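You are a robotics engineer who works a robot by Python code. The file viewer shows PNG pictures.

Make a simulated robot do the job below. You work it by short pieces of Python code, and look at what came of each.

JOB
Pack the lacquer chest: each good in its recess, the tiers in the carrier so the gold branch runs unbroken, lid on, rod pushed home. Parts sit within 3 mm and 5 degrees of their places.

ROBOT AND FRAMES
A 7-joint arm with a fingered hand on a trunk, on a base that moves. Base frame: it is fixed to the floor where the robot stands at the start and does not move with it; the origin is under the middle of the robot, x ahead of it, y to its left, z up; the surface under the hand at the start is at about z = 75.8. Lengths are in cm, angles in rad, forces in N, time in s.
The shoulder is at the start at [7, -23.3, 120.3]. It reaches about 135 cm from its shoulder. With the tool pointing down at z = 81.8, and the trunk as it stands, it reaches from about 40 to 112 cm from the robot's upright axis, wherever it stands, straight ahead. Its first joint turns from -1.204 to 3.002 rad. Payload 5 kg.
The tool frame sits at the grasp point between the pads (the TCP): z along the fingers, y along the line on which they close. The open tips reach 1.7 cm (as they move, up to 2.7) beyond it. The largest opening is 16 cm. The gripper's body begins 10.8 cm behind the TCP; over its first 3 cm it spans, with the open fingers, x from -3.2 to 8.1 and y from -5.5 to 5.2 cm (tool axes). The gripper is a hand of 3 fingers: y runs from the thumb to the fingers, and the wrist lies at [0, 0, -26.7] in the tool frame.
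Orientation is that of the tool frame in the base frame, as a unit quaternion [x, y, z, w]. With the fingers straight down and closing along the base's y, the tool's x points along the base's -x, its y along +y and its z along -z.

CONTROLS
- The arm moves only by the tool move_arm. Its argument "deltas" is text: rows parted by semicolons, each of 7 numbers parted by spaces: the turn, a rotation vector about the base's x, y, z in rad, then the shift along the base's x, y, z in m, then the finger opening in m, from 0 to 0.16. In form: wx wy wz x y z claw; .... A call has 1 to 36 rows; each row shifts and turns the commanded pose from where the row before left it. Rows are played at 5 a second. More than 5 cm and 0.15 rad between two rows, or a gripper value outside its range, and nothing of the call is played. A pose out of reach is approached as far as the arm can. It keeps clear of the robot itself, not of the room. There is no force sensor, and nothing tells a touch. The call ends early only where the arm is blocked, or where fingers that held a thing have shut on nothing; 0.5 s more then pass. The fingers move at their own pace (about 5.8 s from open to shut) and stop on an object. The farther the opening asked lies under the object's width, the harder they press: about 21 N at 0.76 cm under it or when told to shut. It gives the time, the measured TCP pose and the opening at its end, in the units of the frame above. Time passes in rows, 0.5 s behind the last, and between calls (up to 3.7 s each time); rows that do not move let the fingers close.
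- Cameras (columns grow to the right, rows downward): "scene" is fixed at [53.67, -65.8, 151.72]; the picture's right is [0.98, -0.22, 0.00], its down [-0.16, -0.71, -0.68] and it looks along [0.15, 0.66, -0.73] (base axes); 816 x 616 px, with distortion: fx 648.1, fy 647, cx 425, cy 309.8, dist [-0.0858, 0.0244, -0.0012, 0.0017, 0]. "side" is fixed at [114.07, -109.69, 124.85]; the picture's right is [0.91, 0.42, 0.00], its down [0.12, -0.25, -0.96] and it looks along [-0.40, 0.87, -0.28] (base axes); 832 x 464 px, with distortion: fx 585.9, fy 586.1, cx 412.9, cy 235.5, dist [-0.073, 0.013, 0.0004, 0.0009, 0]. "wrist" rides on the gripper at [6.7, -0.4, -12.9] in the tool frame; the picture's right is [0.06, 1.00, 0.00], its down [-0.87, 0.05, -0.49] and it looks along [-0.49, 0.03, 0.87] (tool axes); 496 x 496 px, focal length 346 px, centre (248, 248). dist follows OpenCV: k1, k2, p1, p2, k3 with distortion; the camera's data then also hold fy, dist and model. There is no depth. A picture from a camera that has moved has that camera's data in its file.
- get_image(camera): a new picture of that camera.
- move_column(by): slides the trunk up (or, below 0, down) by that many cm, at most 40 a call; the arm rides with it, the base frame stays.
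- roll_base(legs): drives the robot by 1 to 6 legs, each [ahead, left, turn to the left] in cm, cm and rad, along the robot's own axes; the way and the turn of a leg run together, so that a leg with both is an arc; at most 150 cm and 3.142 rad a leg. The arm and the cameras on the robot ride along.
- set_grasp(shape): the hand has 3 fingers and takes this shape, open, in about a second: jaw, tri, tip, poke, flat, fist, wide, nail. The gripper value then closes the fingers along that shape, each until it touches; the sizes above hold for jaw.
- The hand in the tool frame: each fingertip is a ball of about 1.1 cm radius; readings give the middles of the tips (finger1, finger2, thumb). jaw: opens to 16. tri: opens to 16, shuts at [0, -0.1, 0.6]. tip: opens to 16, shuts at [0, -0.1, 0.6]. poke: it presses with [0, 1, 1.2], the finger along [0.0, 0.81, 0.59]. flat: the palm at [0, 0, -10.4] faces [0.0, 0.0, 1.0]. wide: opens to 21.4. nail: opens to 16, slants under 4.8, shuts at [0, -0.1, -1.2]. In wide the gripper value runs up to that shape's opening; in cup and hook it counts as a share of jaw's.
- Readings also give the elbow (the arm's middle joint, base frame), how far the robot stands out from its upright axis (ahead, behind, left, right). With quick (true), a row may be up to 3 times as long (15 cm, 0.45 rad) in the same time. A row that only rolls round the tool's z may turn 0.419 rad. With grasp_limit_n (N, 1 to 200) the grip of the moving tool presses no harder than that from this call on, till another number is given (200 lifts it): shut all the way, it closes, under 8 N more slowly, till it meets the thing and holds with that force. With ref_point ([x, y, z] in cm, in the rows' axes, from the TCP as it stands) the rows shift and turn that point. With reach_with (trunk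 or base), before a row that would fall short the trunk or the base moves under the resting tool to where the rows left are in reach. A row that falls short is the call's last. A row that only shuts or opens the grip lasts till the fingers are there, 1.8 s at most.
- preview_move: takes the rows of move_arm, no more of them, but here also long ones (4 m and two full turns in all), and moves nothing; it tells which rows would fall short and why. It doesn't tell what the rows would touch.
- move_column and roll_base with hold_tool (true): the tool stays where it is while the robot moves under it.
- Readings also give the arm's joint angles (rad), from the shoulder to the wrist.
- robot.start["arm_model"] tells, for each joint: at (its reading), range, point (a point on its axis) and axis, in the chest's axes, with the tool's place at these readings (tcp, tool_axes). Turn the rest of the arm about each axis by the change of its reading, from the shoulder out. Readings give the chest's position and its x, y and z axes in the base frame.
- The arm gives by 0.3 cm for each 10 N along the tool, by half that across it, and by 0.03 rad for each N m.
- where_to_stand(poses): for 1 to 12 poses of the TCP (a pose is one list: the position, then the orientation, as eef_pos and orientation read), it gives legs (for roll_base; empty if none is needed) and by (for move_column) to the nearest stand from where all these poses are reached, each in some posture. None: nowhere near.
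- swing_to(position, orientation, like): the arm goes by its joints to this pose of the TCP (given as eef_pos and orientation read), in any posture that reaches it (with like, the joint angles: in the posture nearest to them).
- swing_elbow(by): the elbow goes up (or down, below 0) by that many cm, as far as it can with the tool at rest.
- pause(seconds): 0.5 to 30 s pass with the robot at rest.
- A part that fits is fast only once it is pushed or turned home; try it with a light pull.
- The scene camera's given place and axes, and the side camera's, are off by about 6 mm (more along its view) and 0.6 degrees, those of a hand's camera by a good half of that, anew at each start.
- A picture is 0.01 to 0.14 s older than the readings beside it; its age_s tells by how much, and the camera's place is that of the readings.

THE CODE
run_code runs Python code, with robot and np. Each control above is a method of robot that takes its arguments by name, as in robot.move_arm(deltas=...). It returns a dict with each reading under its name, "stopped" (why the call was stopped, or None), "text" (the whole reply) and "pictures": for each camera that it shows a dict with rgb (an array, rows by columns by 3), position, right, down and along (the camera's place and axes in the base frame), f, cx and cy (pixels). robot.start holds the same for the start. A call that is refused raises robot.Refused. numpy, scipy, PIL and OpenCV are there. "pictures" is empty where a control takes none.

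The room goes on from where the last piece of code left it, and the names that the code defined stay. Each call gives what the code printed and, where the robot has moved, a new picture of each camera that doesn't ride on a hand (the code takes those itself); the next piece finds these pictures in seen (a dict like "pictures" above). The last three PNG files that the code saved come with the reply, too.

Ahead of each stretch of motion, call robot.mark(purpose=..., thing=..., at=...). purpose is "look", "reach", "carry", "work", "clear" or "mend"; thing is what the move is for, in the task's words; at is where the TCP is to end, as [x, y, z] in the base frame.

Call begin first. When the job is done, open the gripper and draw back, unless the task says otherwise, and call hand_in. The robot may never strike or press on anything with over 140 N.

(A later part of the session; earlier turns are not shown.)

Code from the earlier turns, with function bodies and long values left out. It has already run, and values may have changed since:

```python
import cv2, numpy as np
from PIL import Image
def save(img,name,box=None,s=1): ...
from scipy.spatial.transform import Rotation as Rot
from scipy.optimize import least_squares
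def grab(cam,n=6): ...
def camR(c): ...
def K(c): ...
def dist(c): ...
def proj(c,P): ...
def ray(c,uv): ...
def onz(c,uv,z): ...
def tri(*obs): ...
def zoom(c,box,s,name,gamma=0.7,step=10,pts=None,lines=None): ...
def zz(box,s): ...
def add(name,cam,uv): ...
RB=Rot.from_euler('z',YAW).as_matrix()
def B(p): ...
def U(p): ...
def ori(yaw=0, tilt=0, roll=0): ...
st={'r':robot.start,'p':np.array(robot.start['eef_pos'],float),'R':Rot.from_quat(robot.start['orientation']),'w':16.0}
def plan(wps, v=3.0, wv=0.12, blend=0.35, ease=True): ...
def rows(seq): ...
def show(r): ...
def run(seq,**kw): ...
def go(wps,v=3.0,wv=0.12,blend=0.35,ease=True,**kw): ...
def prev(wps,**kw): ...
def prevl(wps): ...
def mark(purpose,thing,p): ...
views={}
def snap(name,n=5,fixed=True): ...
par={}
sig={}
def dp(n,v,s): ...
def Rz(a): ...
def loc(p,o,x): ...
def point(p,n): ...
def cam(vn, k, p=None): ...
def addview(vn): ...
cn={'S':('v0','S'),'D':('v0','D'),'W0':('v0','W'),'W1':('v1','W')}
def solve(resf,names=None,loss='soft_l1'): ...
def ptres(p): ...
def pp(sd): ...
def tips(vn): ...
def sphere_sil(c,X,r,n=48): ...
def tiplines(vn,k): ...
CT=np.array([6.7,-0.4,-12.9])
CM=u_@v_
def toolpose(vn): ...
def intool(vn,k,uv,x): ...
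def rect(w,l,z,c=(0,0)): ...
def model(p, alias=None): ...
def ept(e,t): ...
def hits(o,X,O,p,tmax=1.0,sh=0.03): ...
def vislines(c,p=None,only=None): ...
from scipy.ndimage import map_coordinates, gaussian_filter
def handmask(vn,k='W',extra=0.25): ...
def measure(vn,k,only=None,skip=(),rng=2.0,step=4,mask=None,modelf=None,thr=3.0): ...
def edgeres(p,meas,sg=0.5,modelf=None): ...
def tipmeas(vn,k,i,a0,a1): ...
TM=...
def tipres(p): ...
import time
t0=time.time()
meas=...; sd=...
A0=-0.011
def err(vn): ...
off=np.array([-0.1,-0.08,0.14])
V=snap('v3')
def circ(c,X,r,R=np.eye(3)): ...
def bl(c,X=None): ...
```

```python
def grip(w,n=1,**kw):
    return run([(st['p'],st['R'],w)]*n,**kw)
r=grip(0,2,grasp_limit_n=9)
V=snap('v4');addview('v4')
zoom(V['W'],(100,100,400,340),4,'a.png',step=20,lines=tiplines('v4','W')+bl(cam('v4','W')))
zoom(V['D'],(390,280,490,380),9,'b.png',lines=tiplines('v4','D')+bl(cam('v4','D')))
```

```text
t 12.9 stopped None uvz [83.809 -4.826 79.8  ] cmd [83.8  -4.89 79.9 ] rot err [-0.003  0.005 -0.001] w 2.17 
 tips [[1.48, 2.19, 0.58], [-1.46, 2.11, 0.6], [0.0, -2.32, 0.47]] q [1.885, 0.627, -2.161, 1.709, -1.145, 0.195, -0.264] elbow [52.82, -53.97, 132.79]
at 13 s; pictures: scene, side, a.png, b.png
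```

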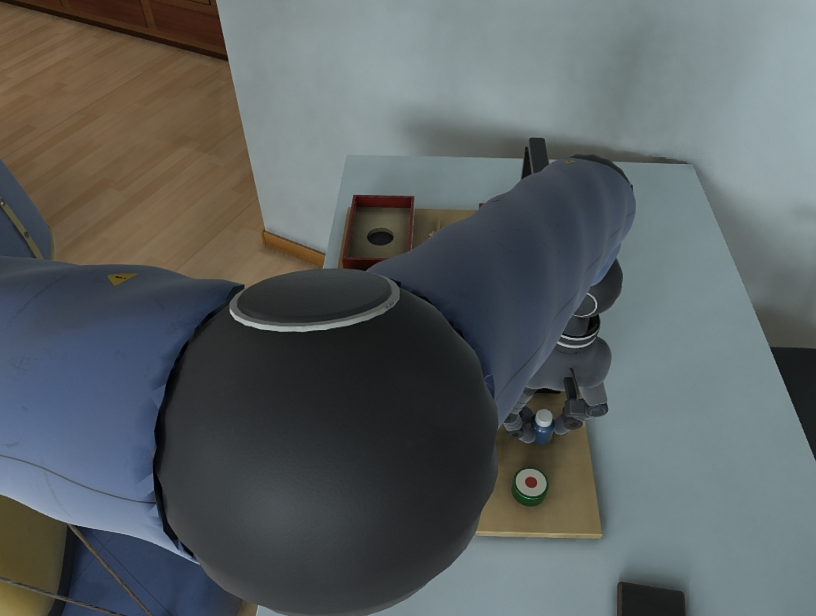

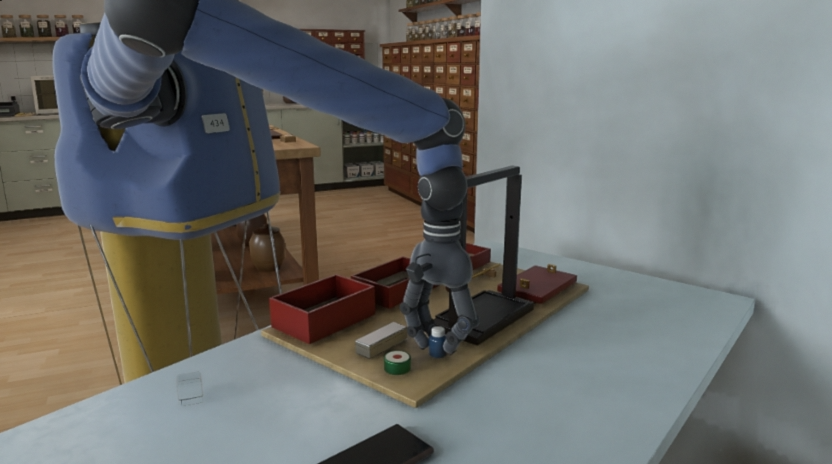

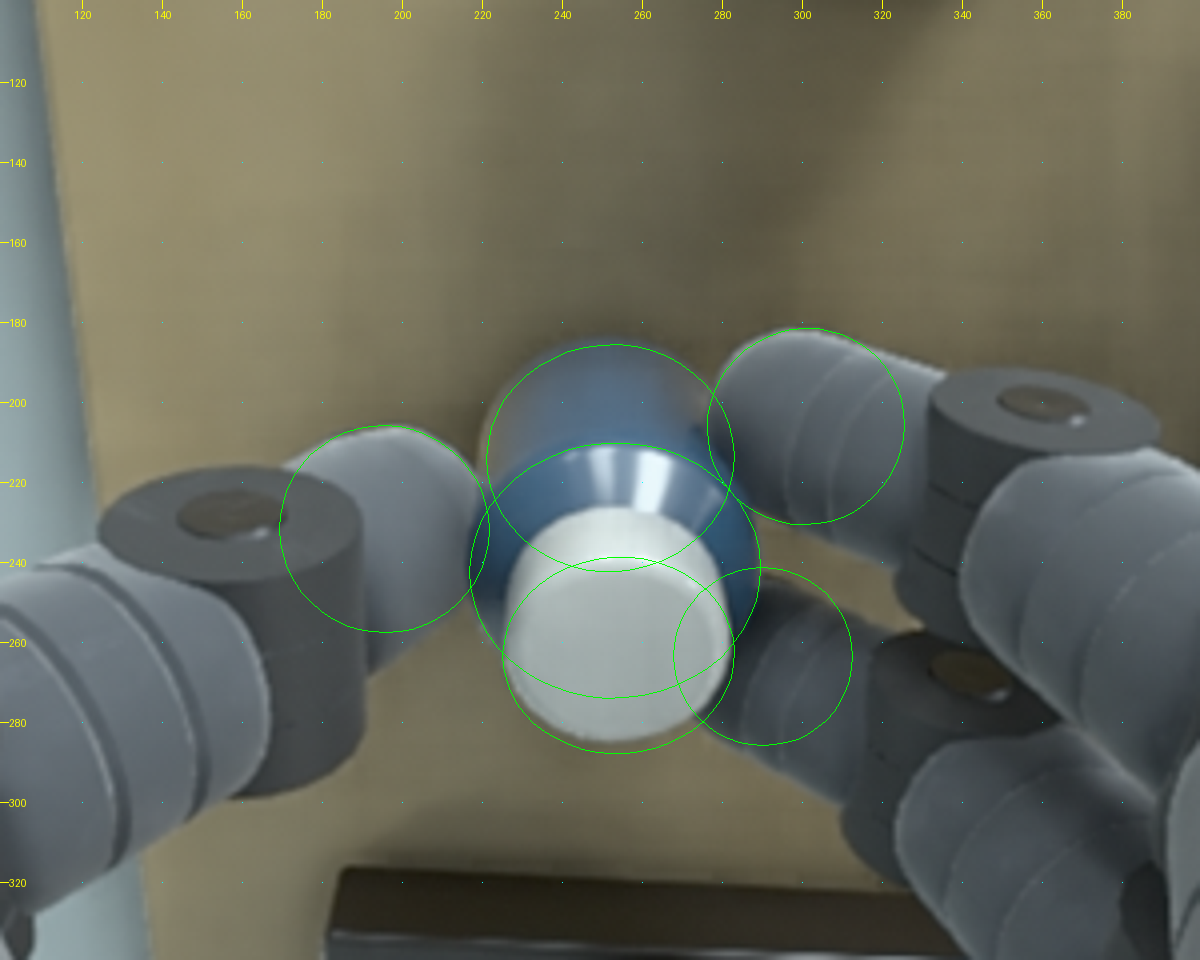

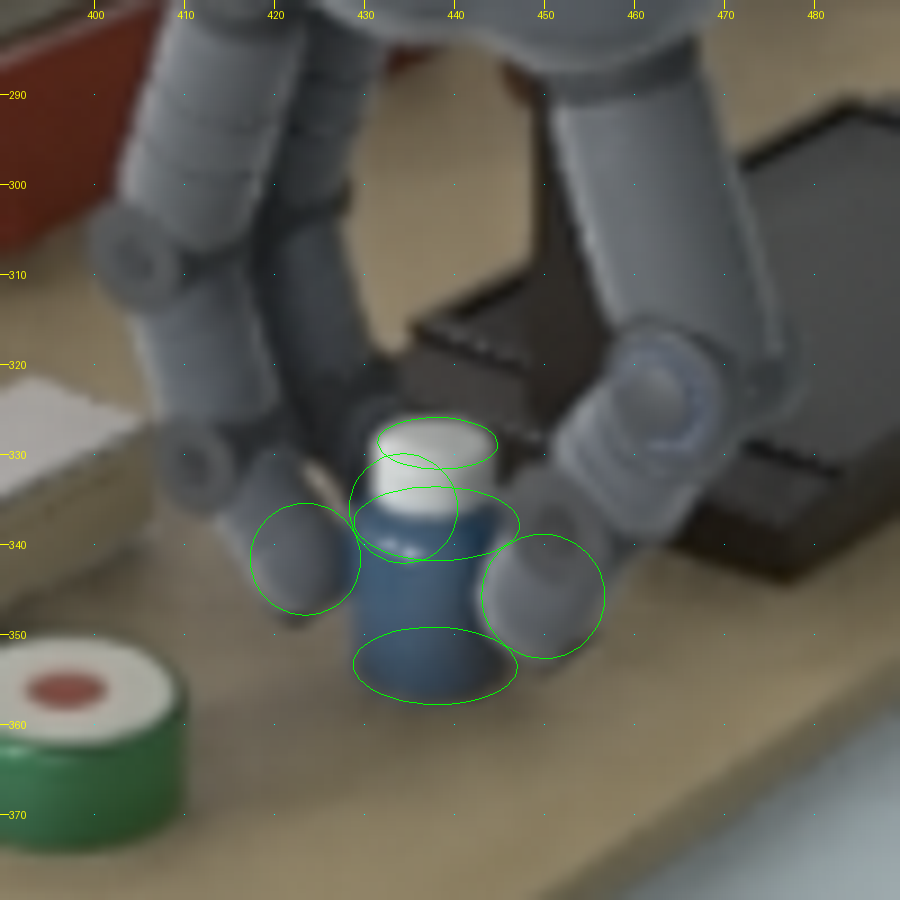

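```python
mark('carry','bottle (good)',(58.88,-8.74,80.7))
go([((83,-5.3,88.5),None,0),((76,-6.3,90.5),ori(np.pi/2-0.25),0),((58.88,-8.74,90),ori(0.1),0),((58.88,-8.74,83.5),ori(A0),0)],v=2.5,wv=0.14)
V=snap('v5');addview('v5');print(*err('v5'))
c=cam('v5','W');p,R=toolpose('v5')
zoom(V['W'],(0,0,496,496),3,'a.png',step=20,lines=vislines(c,only='A')+bl(c,p+R@[0.05,0.22,2.82]))
```

```text
t 17.4 stopped None uvz [58.633 -8.591 83.44 ] cmd [58.88 -8.74 83.5 ] rot err [0.002 0.002 0.002] w 2.3 
 tips [[1.48, 2.19, 0.58], [-1.46, 2.11, 0.6], [-0.03, -2.13, 0.44]] q [1.96, 0.805, -2.091, 2.34, -1.222, 0.033, 1.728] elbow [45.88, -61.59, 134.2]
[-0.229  0.073 -0.067] [-0.001  0.004  0.002]
at 17 s; pictures: scene, side, a.png
```

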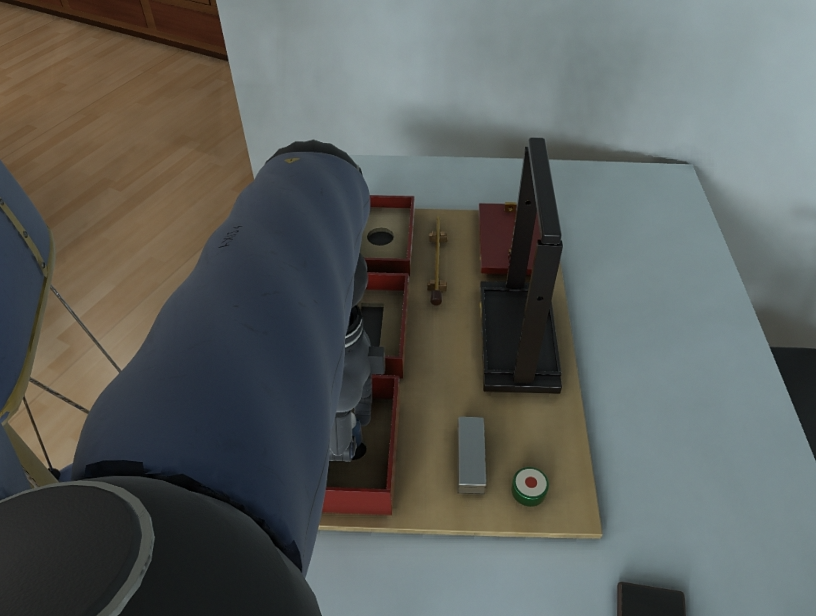

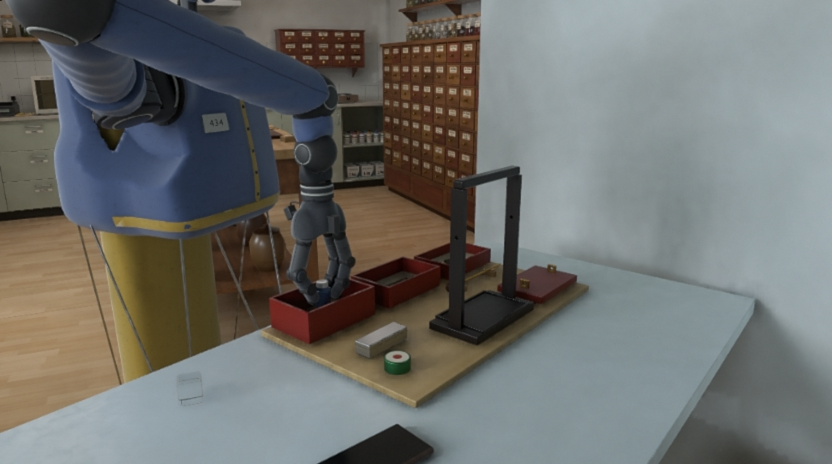

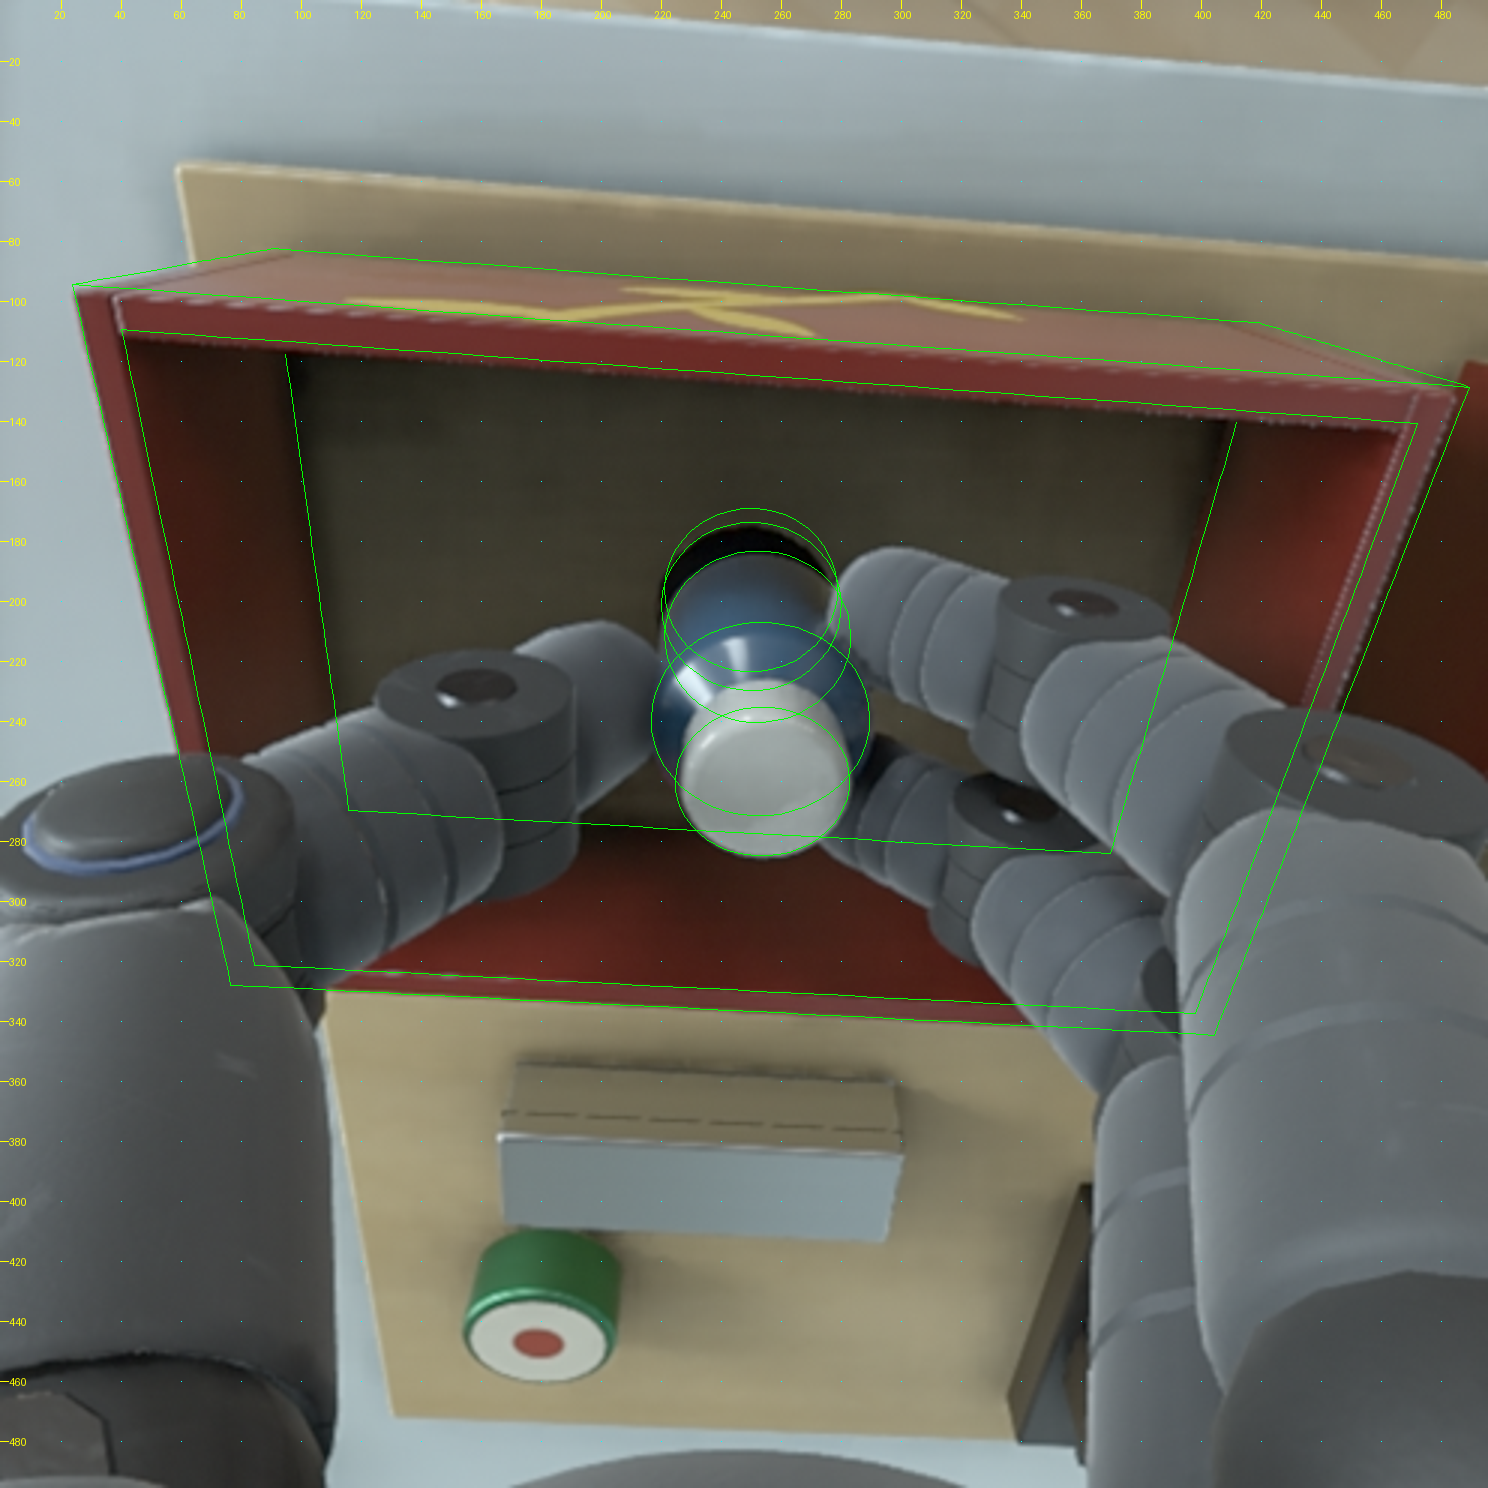

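```python
def addview(vn):
    for k in range(3): dp(f'{vn}p{k}',0,0.06);dp(f'{vn}r{k}',0,0.002)
for vn in views:
    for k in range(3): sig[f'{vn}p{k}']=(0,0.06);sig[f'{vn}r{k}']=(0,0.002)
for k in 'SDW': sig[k+'f']=(0,0.0003);par[k+'f']=0
for n,uv in {'At--':(25.3,97),'At-+':(485,131.5),'tin':(178.7,447.2),'Ab--':(92.5,83),'Xt--':(165,378),'Xt-+':(301,384.5),'Xt++':(294.5,413.7)}.items(): add(n,'W5',uv)
cn['W5']=('v5','W')
free=lambda:[n for n in par if n not in('Sf','Df','Wf')]
sd,s=solve(lambda p:np.concatenate([ptres(p),tipres(p)]),[n for n in free() if n[0] in 'SDWv' or n=='z0' or n[1:] in('u','v')])
for it in range(2):
    for vk in [('v3','W'),('v5','W')]: meas[vk]=measure(*vk,rng=2.5,skip=('M','Kt'))
    sd,s=solve(lambda p:np.concatenate([edgeres(p,meas,0.7),ptres(p),tipres(p)]),free())
    print(len(s.fun),np.median(abs(edgeres(par,meas)))*.5,np.std(tipres(par))*.12)
pp(sd)
c=cam('v5','W');p,R=toolpose('v5')
zoom(V['W'],(0,60,496,360),3,'a.png',step=20,lines=vislines(c,only='A')+bl(c,p+R@[0.05,0.22,79.88-par['z0']])+tiplines('v5','W'))
zoom(V['W'],(200,160,310,300),9,'b.png',step=10,gamma=0.5)
```

```text
5495 0.21576376738163155 0.043988547117045036
5518 0.22082237588891163 0.04382248955028063
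Sp0=0.557(0.083)  Sr0=0.006(0.001)  Sp1=0.241(0.066)  Sr1=-0.008(0.001)  Sp2=-1.242(0.078)  Sr2=-0.003(0.001)  Dp0=0.342(0.136)  Dr0=0.004(0.001)  Dp1=0.063(0.101)  Dr1=0.003(0.001)  Dp2=-0.055(0.121)  Dr2=-0.002(0.001)  Wp0=-0.070(0.052)  Wr0=0.001(0.001)  Wp1=-0.163(0.048)  Wr1=-0.003(0.001)  Wp2=-0.553(0.054)  Wr2=0.005(0.001)  Au=58.856(0.037)  Av=-8.568(0.039)  Aa=-0.010(0.001)  Ah=5.976(0.016)  Bu=59.321(0.026)  Bv=12.300(0.040)  Ba=-0.009(0.001)  Bh=4.542(0.016)  Cu=59.530(0.026)  Cv=33.166(0.048)  Ca=-0.011(0.001)  Ch=3.530(0.019)  Lu=82.263(0.029)  Lv=34.038(0.052)  La=-0.012(0.002)  Lh=1.362(0.020)  Ku=81.809(0.024)  Kv=12.290(0.041)  Ka=-0.012(0.001)  Kh=1.420(0.055)  Xu=74.109(0.034)  Xv=-8.850(0.040)  Xa=-0.009(0.002)  Xh=2.448(0.024)  Mu=71.294(0.043)  Mv=12.121(0.061)  Ma=-0.010(0.001)  Mh=0.800(2.000)  z0=77.055(0.057)  foot=0.402(0.024)  TW=10.912(0.012)  TL=16.931(0.017)  KL=20.560(0.040)  XW=3.361(0.010)  XL=9.942(0.017)  MW=37.787(0.079)  ML=61.782(0.105)  Nu=81.390(0.039)  Nv=-13.184(0.042)  Nh=2.175(0.027)  Ou=83.584(0.071)  Ov=-4.926(0.074)  Oh=4.676(0.080)  hz=18.845(0.056)  Pin=8.822(0.011)  Pout=9.747(0.012)  Ru=69.488(0.053)  Rv=38.932(0.082)  Rz=1.637(0.112)  v0p0=-0.027(0.050)  v0r0=-0.000(0.001)  v0p1=0.014(0.048)  v0r1=-0.001(0.001)  v0p2=-0.039(0.041)  v0r2=-0.001(0.001)  v1p0=0.063(0.052)  v1r0=-0.001(0.001)  v1p1=-0.043(0.051)  v1r1=0.002(0.002)  v1p2=0.014(0.042)  v1r2=0.000(0.001)  v2p0=0.075(0.050)  v2r0=0.001(0.001)  v2p1=-0.042(0.048)  v2r1=-0.004(0.002)  v2p2=-0.003(0.037)  v2r2=0.000(0.001)  wt=0.475(0.003)  ins=1.593(0.026)  flo=0.784(0.036)  rA=1.672(0.008)  rC=2.274(0.019)  RW=3.509(0.031)  RL=10.117(0.073)  PW=2.802(0.010)  Ph=27.517(0.052)  lip=0.450(0.300)  Nr=2.200(0.300)  Nl=1.913(0.005)  Nd=0.757(0.005)  Or=1.500(0.300)  Oc=1.100(0.300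)  Ob=3.200(0.300)  BW=2.058(0.024)  BH=1.385(0.043)  Aru=0.000(0.010)  Arv=-0.009(0.012)  Bru=-0.000(0.016)  Brv=-0.072(0.038)  Cru=-0.001(0.022)  Crv=0.002(0.026)  rf=0.982(0.020)  v3p0=-0.019(0.049)  v3r0=0.000(0.002)  v3p1=0.076(0.052)  v3r1=-0.000(0.002)  v3p2=-0.026(0.041)  v3r2=-0.001(0.001)  v4p0=0.000(0.060)  v4r0=0.000(0.002)  v4p1=-0.000(0.060)  v4r1=0.000(0.002)  v4p2=0.000(0.060)  v4r2=-0.000(0.002)  v5p0=-0.053(0.051)  v5r0=-0.000(0.001)  v5p1=0.076(0.050)  v5r1=0.001(0.002)  v5p2=0.093(0.038)  v5r2=0.002(0.001)
at 17 s; pictures: a.png, b.png
```

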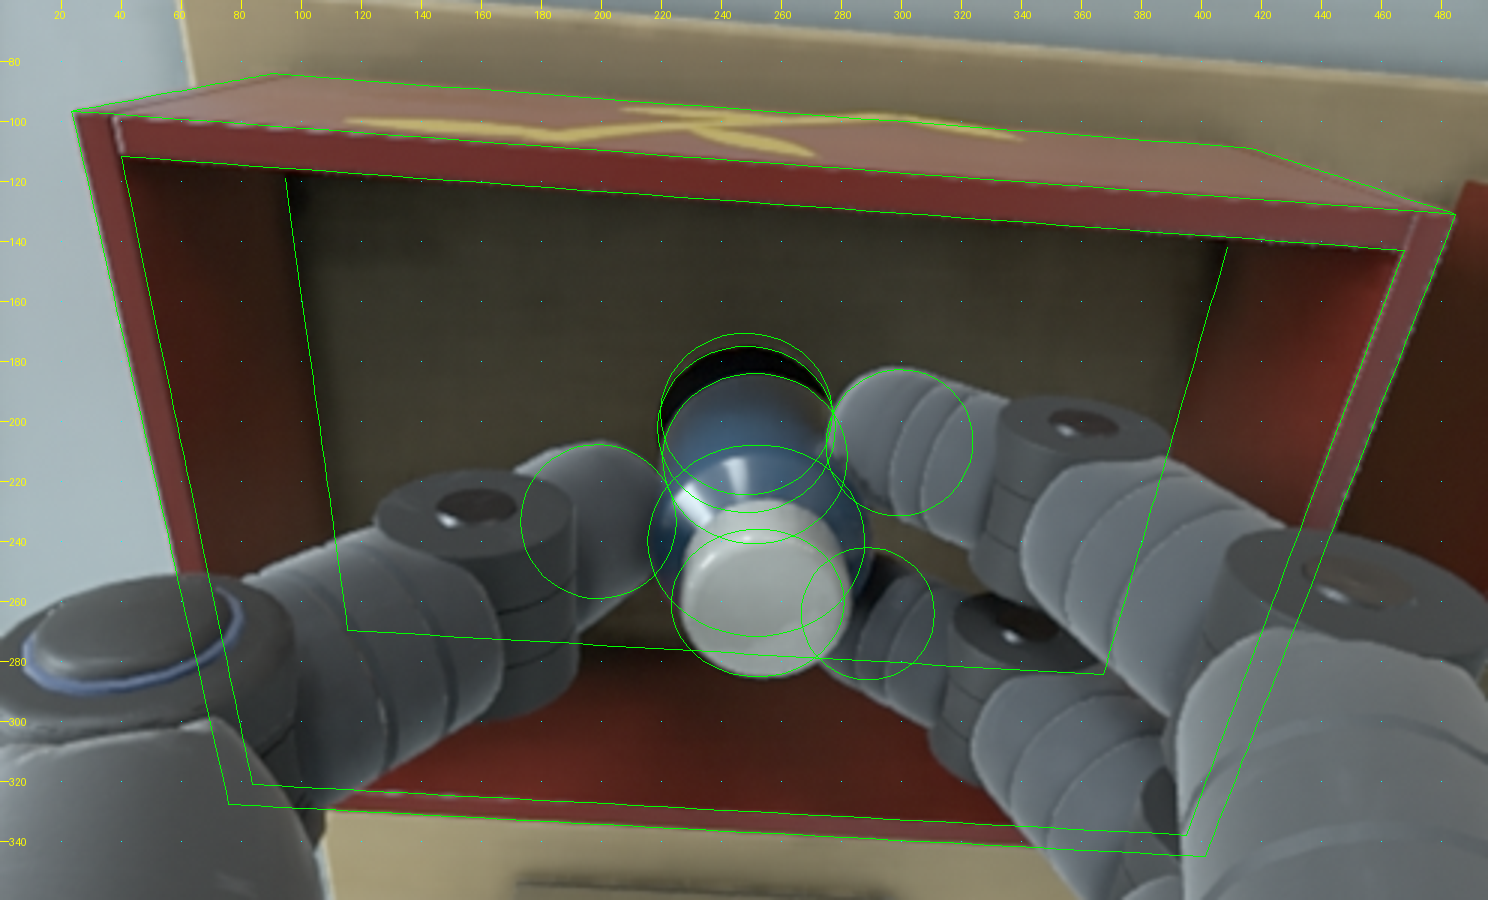

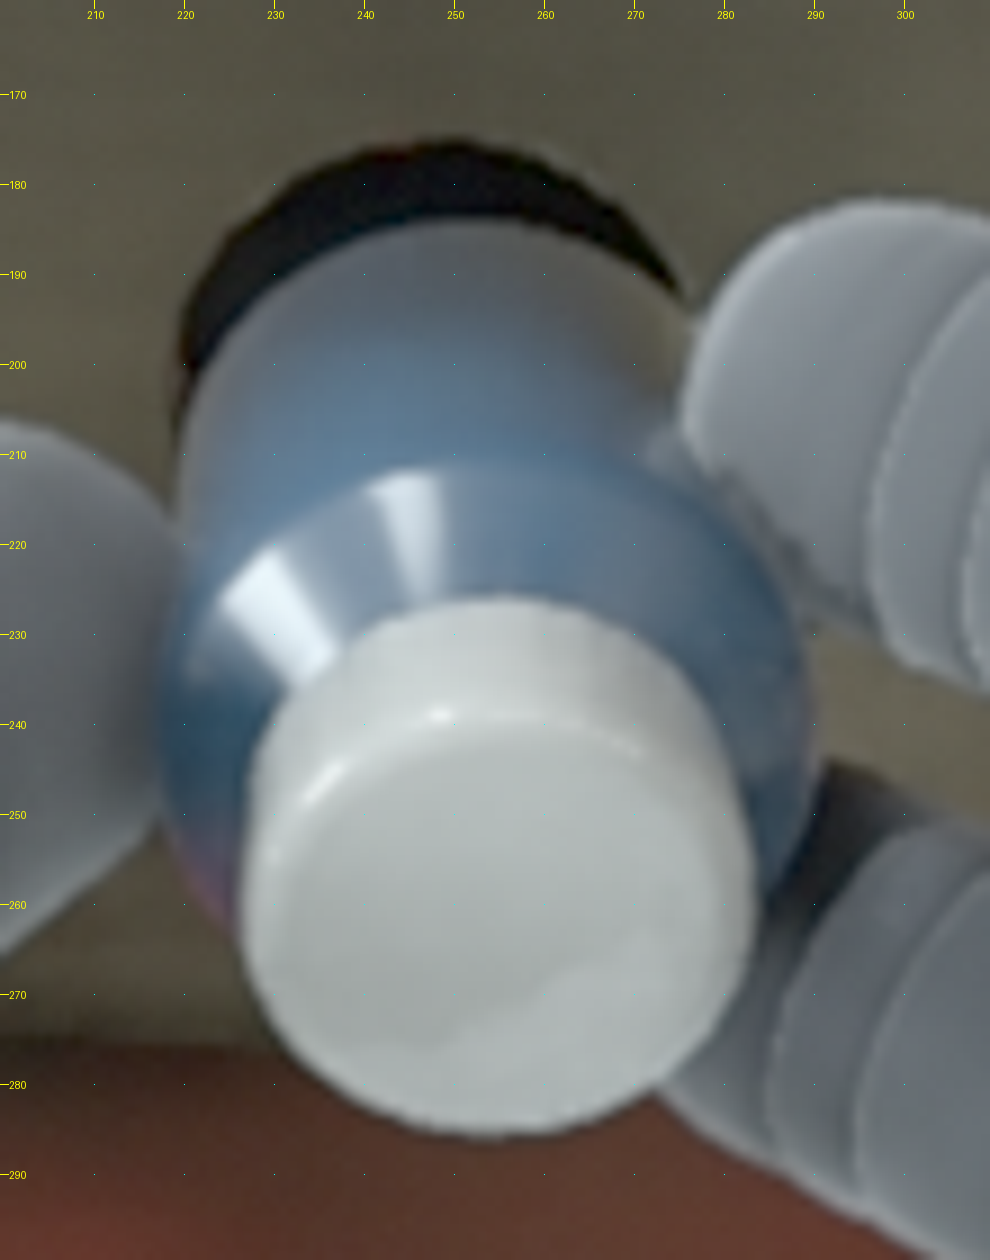

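```python
toolraw=toolpose
def toolfit(vn):
    c=cam(vn,'W');Mc=Rot.from_rotvec([par[f'Wr{i}'] for i in range(3)]).as_matrix()@CM;ct=CT+CM.T@np.array([par[f'Wp{i}'] for i in range(3)])
    R=camR(c).T@Mc;return c['position']-R@ct,R
for vn in ('v0','v1','v2','v3','v5'):
    p,R=toolfit(vn);cp,cR=views[vn]['cmd'];print(vn,p,p-U(cp),Rot.from_matrix(R@(RB.T@cR.as_matrix()).T).as_rotvec(),U(views[vn]['r']['eef_pos'])-U(cp))
dz=toolfit('v3')[0][2]-par['z0'];p,R=toolfit('v5');zb=p[2]-dz
f=zz((200,160),9);c=cam('v5','W')
Q=np.array([onz(c,f(*q),zb+0.1)[:2] for q in [(190,400),(225,325),(280,272),(370,228),(470,215),(560,228),(630,262),(680,300)]])
s=least_squares(lambda x:np.linalg.norm(Q-x[:2],axis=1)-x[2],[58.7,-8.5,1.57]);print(s.x,s.fun)
s=least_squares(lambda x:np.linalg.norm(Q-x[:2],axis=1)-1.56,[58.7,-8.5]);print(s.x,dz,zb,par['Au'],par['Av'])
```

```text
v0 [ 69.663  29.212 106.49 ] [-0.114 -0.154  0.05 ] [ 0.003 -0.001  0.002] [0. 0. 0.]
v1 [ 46.024  13.476 106.621] [ 0.024 -0.224  0.221] [0.002 0.002 0.006] [0.162 0.031 0.19 ]
v2 [73.996 -8.486 90.144] [-0.104 -0.036  0.144] [0.002 0.008 0.003] [-0.067  0.025 -0.02 ]
v3 [83.725 -4.906 79.852] [-0.075 -0.016 -0.048] [-0.001  0.005  0.   ] [ 0.001  0.052 -0.09 ]
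v5 [58.581 -8.625 83.525] [-0.299  0.115  0.025] [-0.003  0.004  0.003] [-0.247  0.149 -0.06 ]
[58.525 -8.462  1.619] [-0.013  0.014  0.009 -0.002 -0.011 -0.    -0.004  0.008]
[58.455 -8.481] 2.7961374903847656 80.72920417642543 58.85615225436278 -8.568179893547393
at 17 s; pictures: none, as the robot has not moved
```

```python
def cur(): return U(st['p'])
def fitview(vn,only=None,skip=('M','Kt'),extra=(),rngs=(5,2.5,2),loose=False):
    names=[f'{vn}{a}{k}' for a in 'pr' for k in range(3)]+list(extra)
    for rng in rngs:
        m={(vn,'W'):measure(vn,'W',only=only,skip=skip,rng=rng)}
        sd,s=solve(lambda p:edgeres(p,m,0.7),names)
    p,R=toolfit(vn);cp,cR=views[vn]['cmd']
    print(vn,'n',len(s.fun),'med px %.2f'%(np.median(abs(edgeres(par,m)))*.5),'tool',p,'err',p-U(cp),Rot.from_matrix(R@(RB.T@cR.as_matrix()).T).as_rotvec(),'corr',np.array([par[n] for n in names]))
    return m
go([(cur()+[0.33,-0.10,-1.75],None,0)],v=0.8)
V=snap('v6');addview('v6');m=fitview('v6')
p,R=toolfit('v6');p5,R5=toolfit('v5');bt=(np.array([58.5,-8.47,zb])-p5)@R5;print(bt,p+R@bt)
c=cam('v6','W')
zoom(V['W'],(200,160,310,300),8,'b.png',step=10,gamma=0.5)
zoom(V['W'],(200,160,310,300),8,'a.png',step=10,gamma=0.5,lines=vislines(c,only='A')+bl(c,p+R@bt))
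```

```text
t 18.6 stopped None uvz [59.057 -8.761 81.81 ] cmd [59.21 -8.84 81.75] rot err [0.002 0.004 0.004] w 2.3 
 tips [[1.48, 2.19, 0.58], [-1.46, 2.11, 0.6], [-0.03, -2.13, 0.44]] q [1.943, 0.799, -2.112, 2.323, -1.203, 0.009, 1.71] elbow [46.19, -61.41, 133.41]
v6 n 569 med px 0.48 tool [59.096 -8.624 81.9  ] err [-0.114  0.216  0.15 ] [-0.002  0.004  0.003] corr [ 0.062  0.178  0.046 -0.002  0.003  0.002]
[0.071 0.162 2.796] [59.015 -8.467 79.104]
at 19 s; pictures: scene, side, b.png, a.png
```

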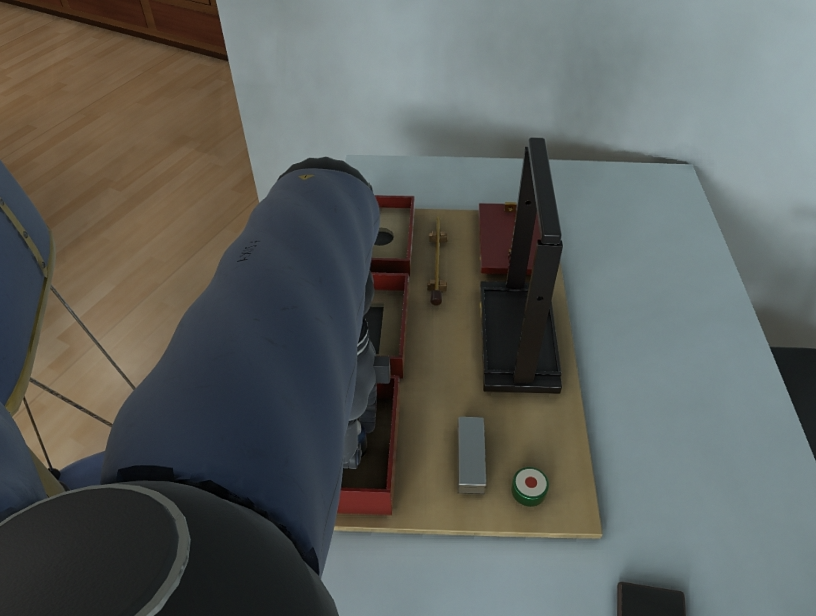

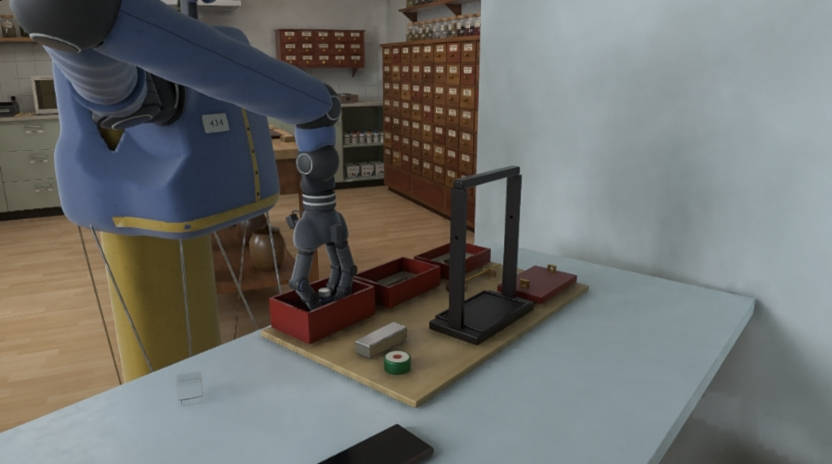

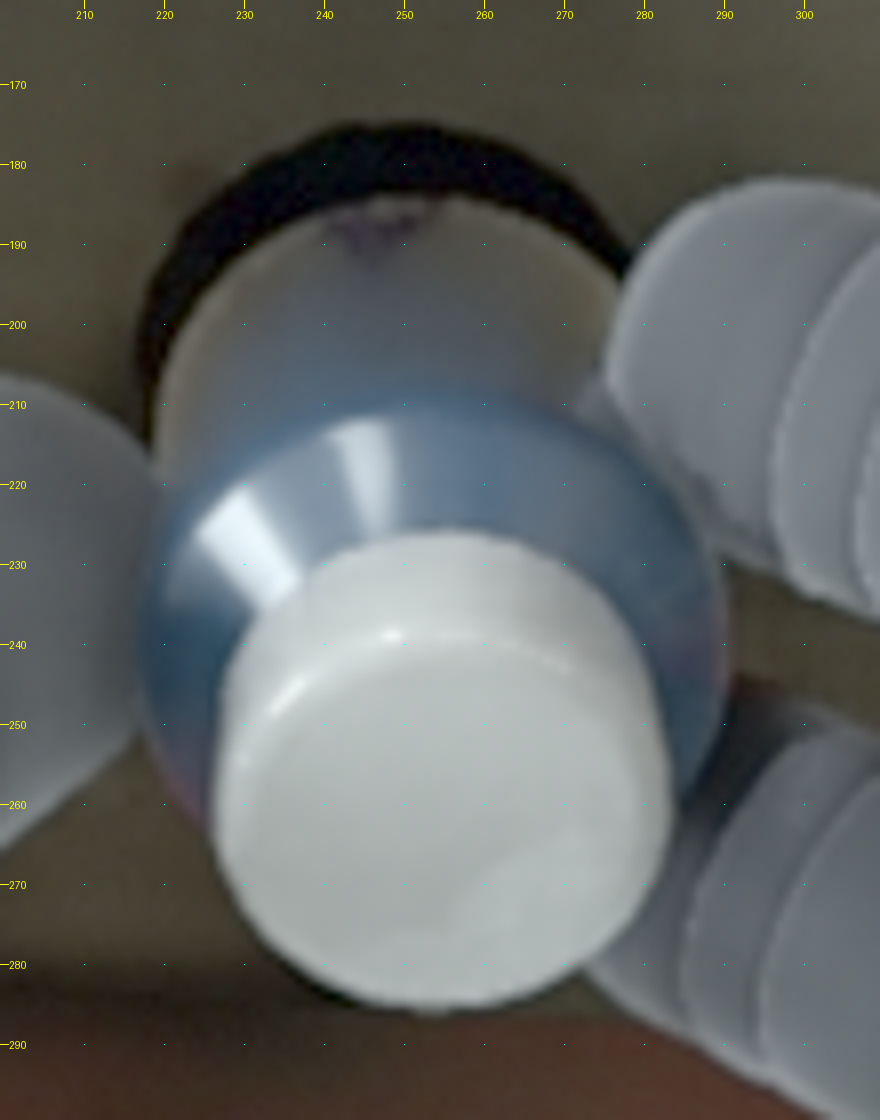

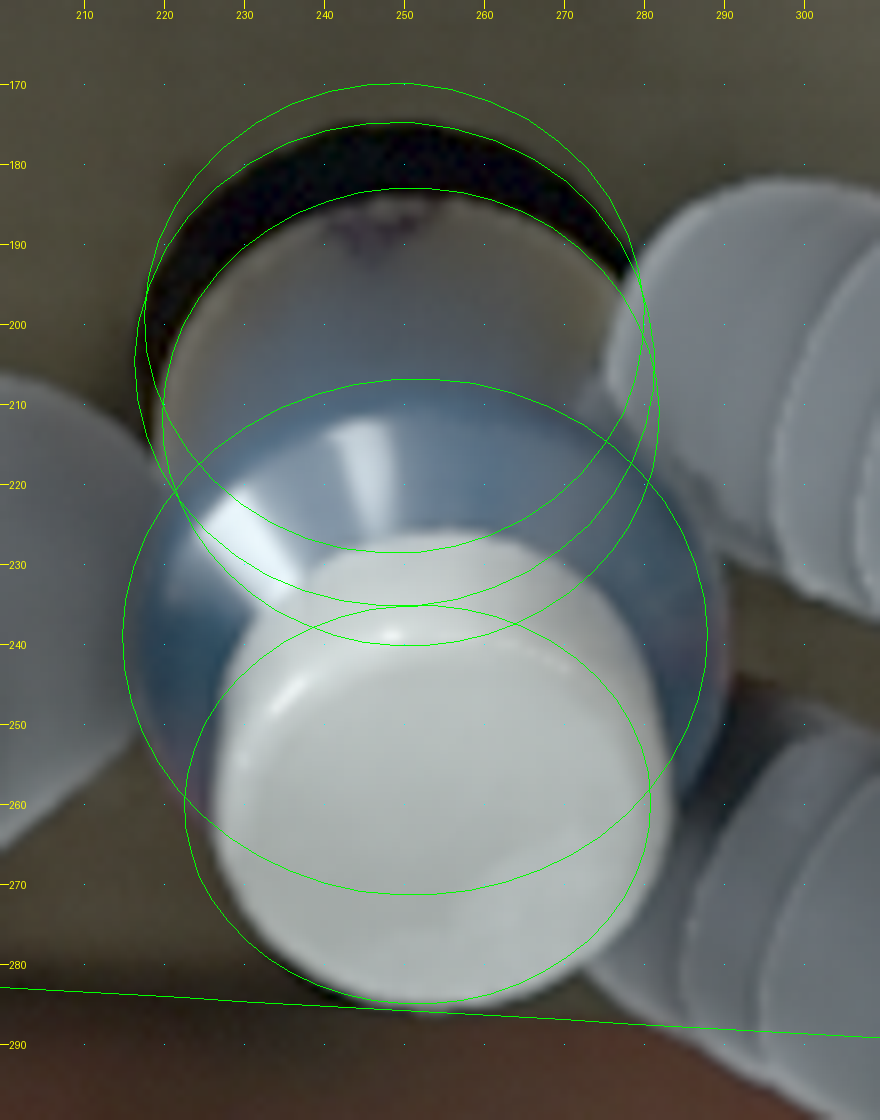

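```python
c0=cur()
run([(B(c0+d),st['R'],0) for d in ([-0.14,-0.1,-0.1],[-0.14,-0.1,-0.25],[-0.14,-0.1,-0.5],[-0.14,-0.1,-0.8])])
V=snap('v7');addview('v7');m=fitview('v7')
p,R=toolfit('v7');print(p+R@bt)
c=cam('v7','W')
zoom(V['W'],(200,160,310,300),8,'a.png',step=10,gamma=0.5,lines=vislines(c,only='A')+bl(c,p+R@bt))
```

```text
t 19.9 stopped None uvz [59.261 -8.71  81.25 ] cmd [59.07 -8.94 80.95] rot err [0.002 0.002 0.004] w 2.31 
 tips [[1.48, 2.19, 0.58], [-1.46, 2.11, 0.6], [0.0, -2.17, 0.46]] q [1.93, 0.799, -2.115, 2.321, -1.199, -0.005, 1.707] elbow [46.42, -61.28, 132.86]
v7 n 505 med px 0.51 tool [58.973 -8.711 81.206] err [-0.097  0.229  0.256] [-0.003  0.002  0.003] corr [ 0.123  0.189  0.022 -0.001  0.003  0.   ]
[58.897 -8.556 78.409]
at 20 s; pictures: scene, side, a.png
```

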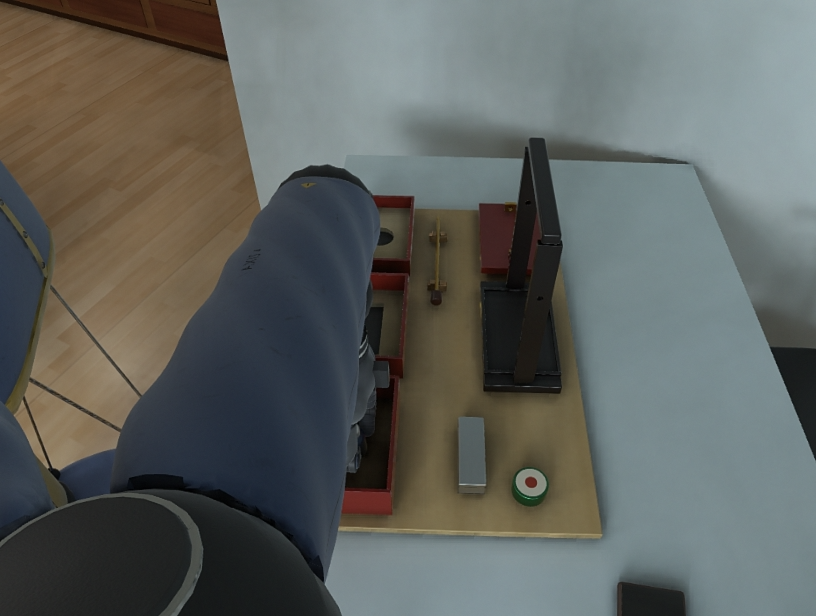

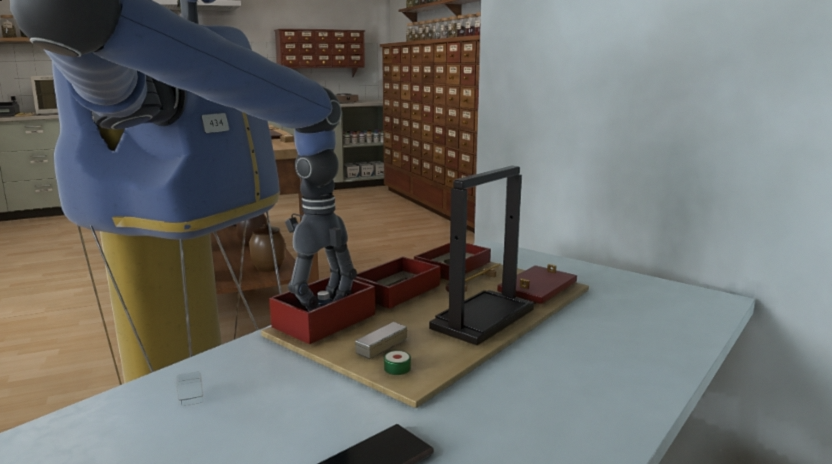

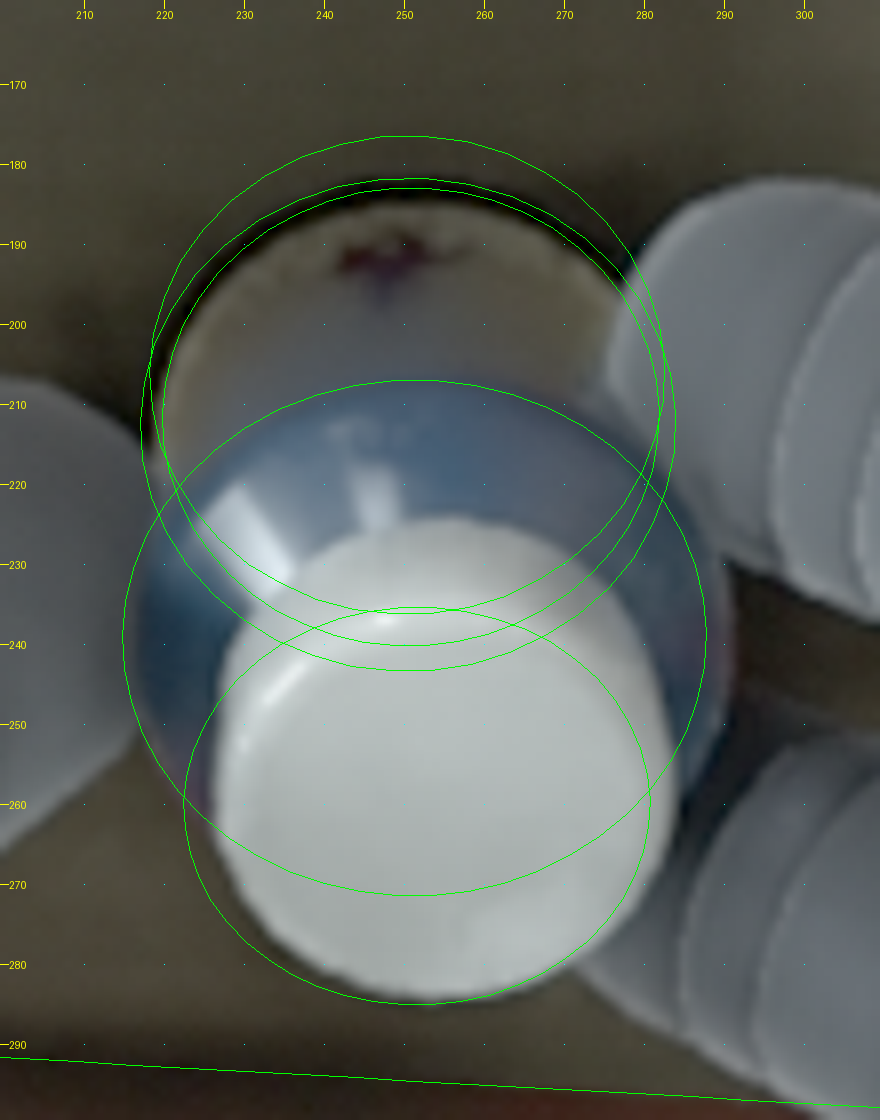

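```python
c0=cur()
run([(B(c0+d),st['R'],0) for d in ([-0.11,-0.02,0],[-0.11,-0.02,-0.08],[-0.11,-0.02,-0.25])])
V=snap('v8');addview('v8');m=fitview('v8')
p,R=toolfit('v8');print(p+R@bt)
c=cam('v8','W')
zoom(V['W'],(200,160,310,300),8,'a.png',step=10,gamma=0.5,lines=vislines(c,only='A')+bl(c,p+R@bt))
```

```text
t 21.0 stopped None uvz [58.995 -8.839 80.87 ] cmd [58.96 -8.96 80.7 ] rot err [0.002 0.002 0.004] w 2.3 
 tips [[1.48, 2.19, 0.58], [-1.46, 2.11, 0.6], [0.0, -2.17, 0.46]] q [1.925, 0.801, -2.117, 2.321, -1.197, -0.012, 1.705] elbow [46.43, -61.34, 132.95]
v8 n 498 med px 0.57 tool [58.861 -8.794 81.052] err [-0.099  0.166  0.352] [-0.003  0.002  0.003] corr [-0.037  0.208  0.227 -0.001  0.004 -0.   ]
[58.786 -8.64  78.255]
at 21 s; pictures: scene, side, a.png
```

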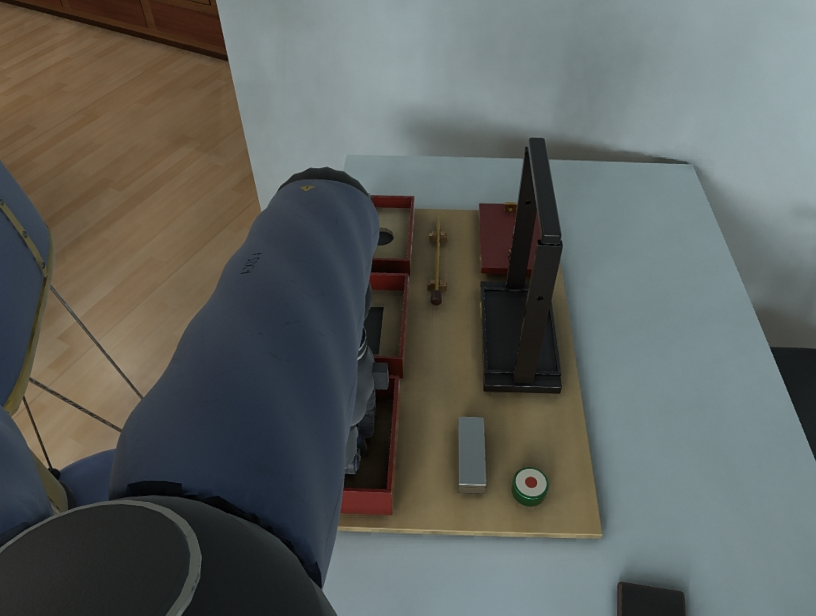

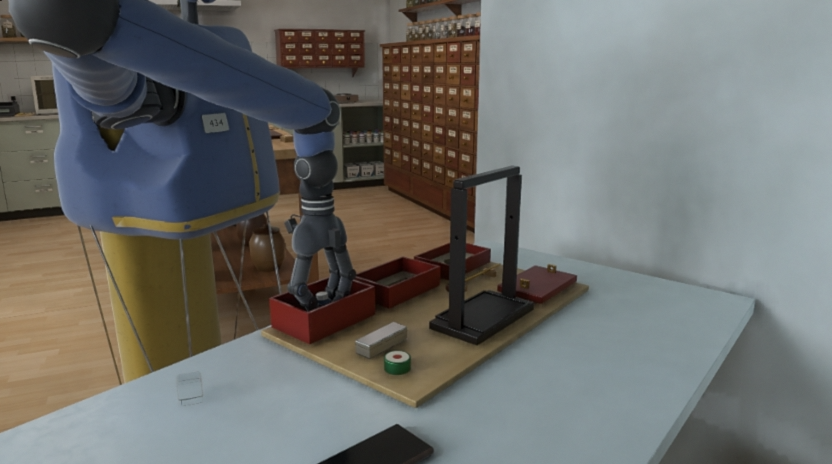

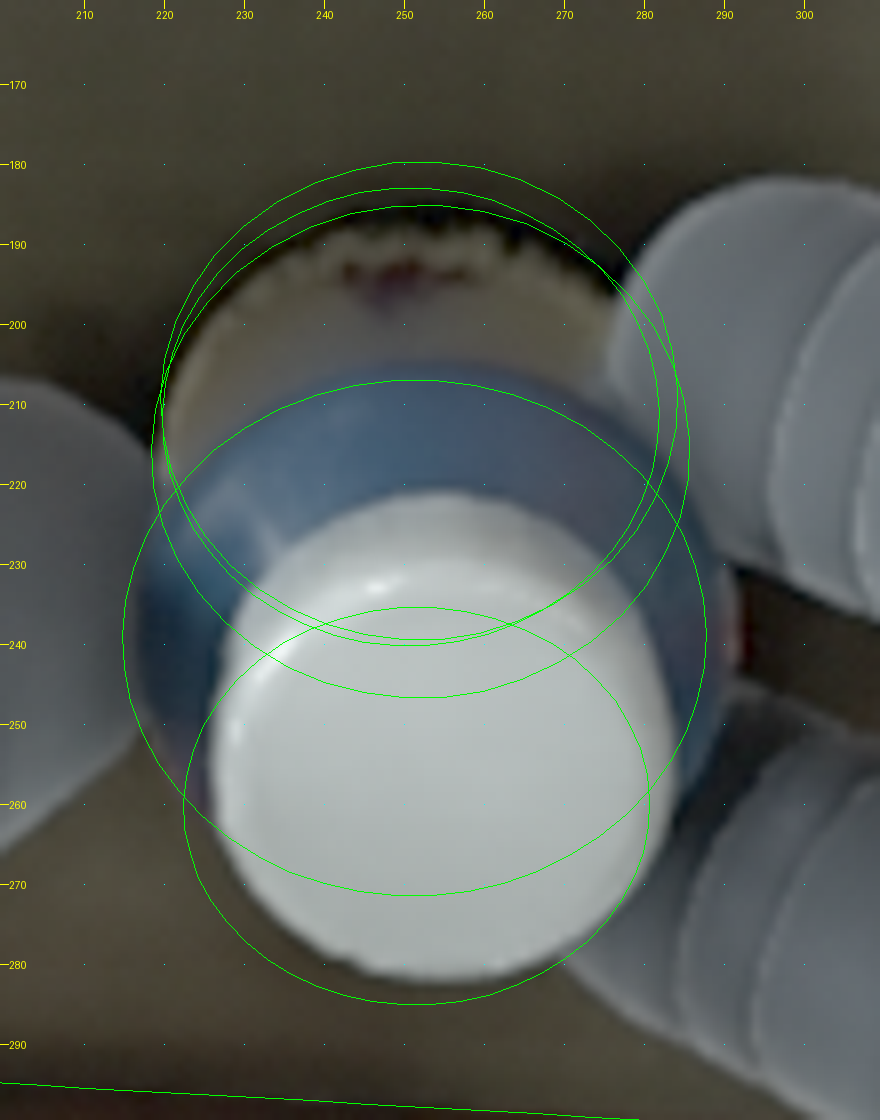

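```python
c0=cur()
run([(B(c0+d),st['R'],0) for d in ([0,0.03,0.3],[-0.09,0.05,0.32],[-0.09,0.05,0.32])])
V=snap('v9');addview('v9');m=fitview('v9')
p,R=toolfit('v9');print(p+R@bt)
def strip(vns,box,s,name,k='W',gamma=0.5):
    ims=[]
    for vn in vns:
        zoom(views[vn][k],box,s,'t.jpg',gamma=gamma);ims.append(np.array(Image.open('t.jpg')))
    Image.fromarray(np.hstack(ims)).save(name)
strip(['v7','v8','v9'],(205,170,300,295),6,'a.png')
```

```text
t 21.8 stopped None uvz [58.956 -8.808 81.03 ] cmd [58.87 -8.91 81.02] rot err [0.002 0.002 0.004] w 2.3 
 tips [[1.48, 2.19, 0.58], [-1.46, 2.11, 0.6], [0.0, -2.17, 0.46]] q [1.929, 0.801, -2.114, 2.325, -1.201, -0.007, 1.709] elbow [46.49, -61.37, 132.78]
v9 n 515 med px 0.53 tool [58.849 -8.741 81.124] err [-0.021  0.169  0.104] [-0.004  0.003  0.003] corr [-0.028  0.226  0.006 -0.001  0.005  0.001]
[58.772 -8.59  78.327]
at 22 s; pictures: scene, side, a.png
```

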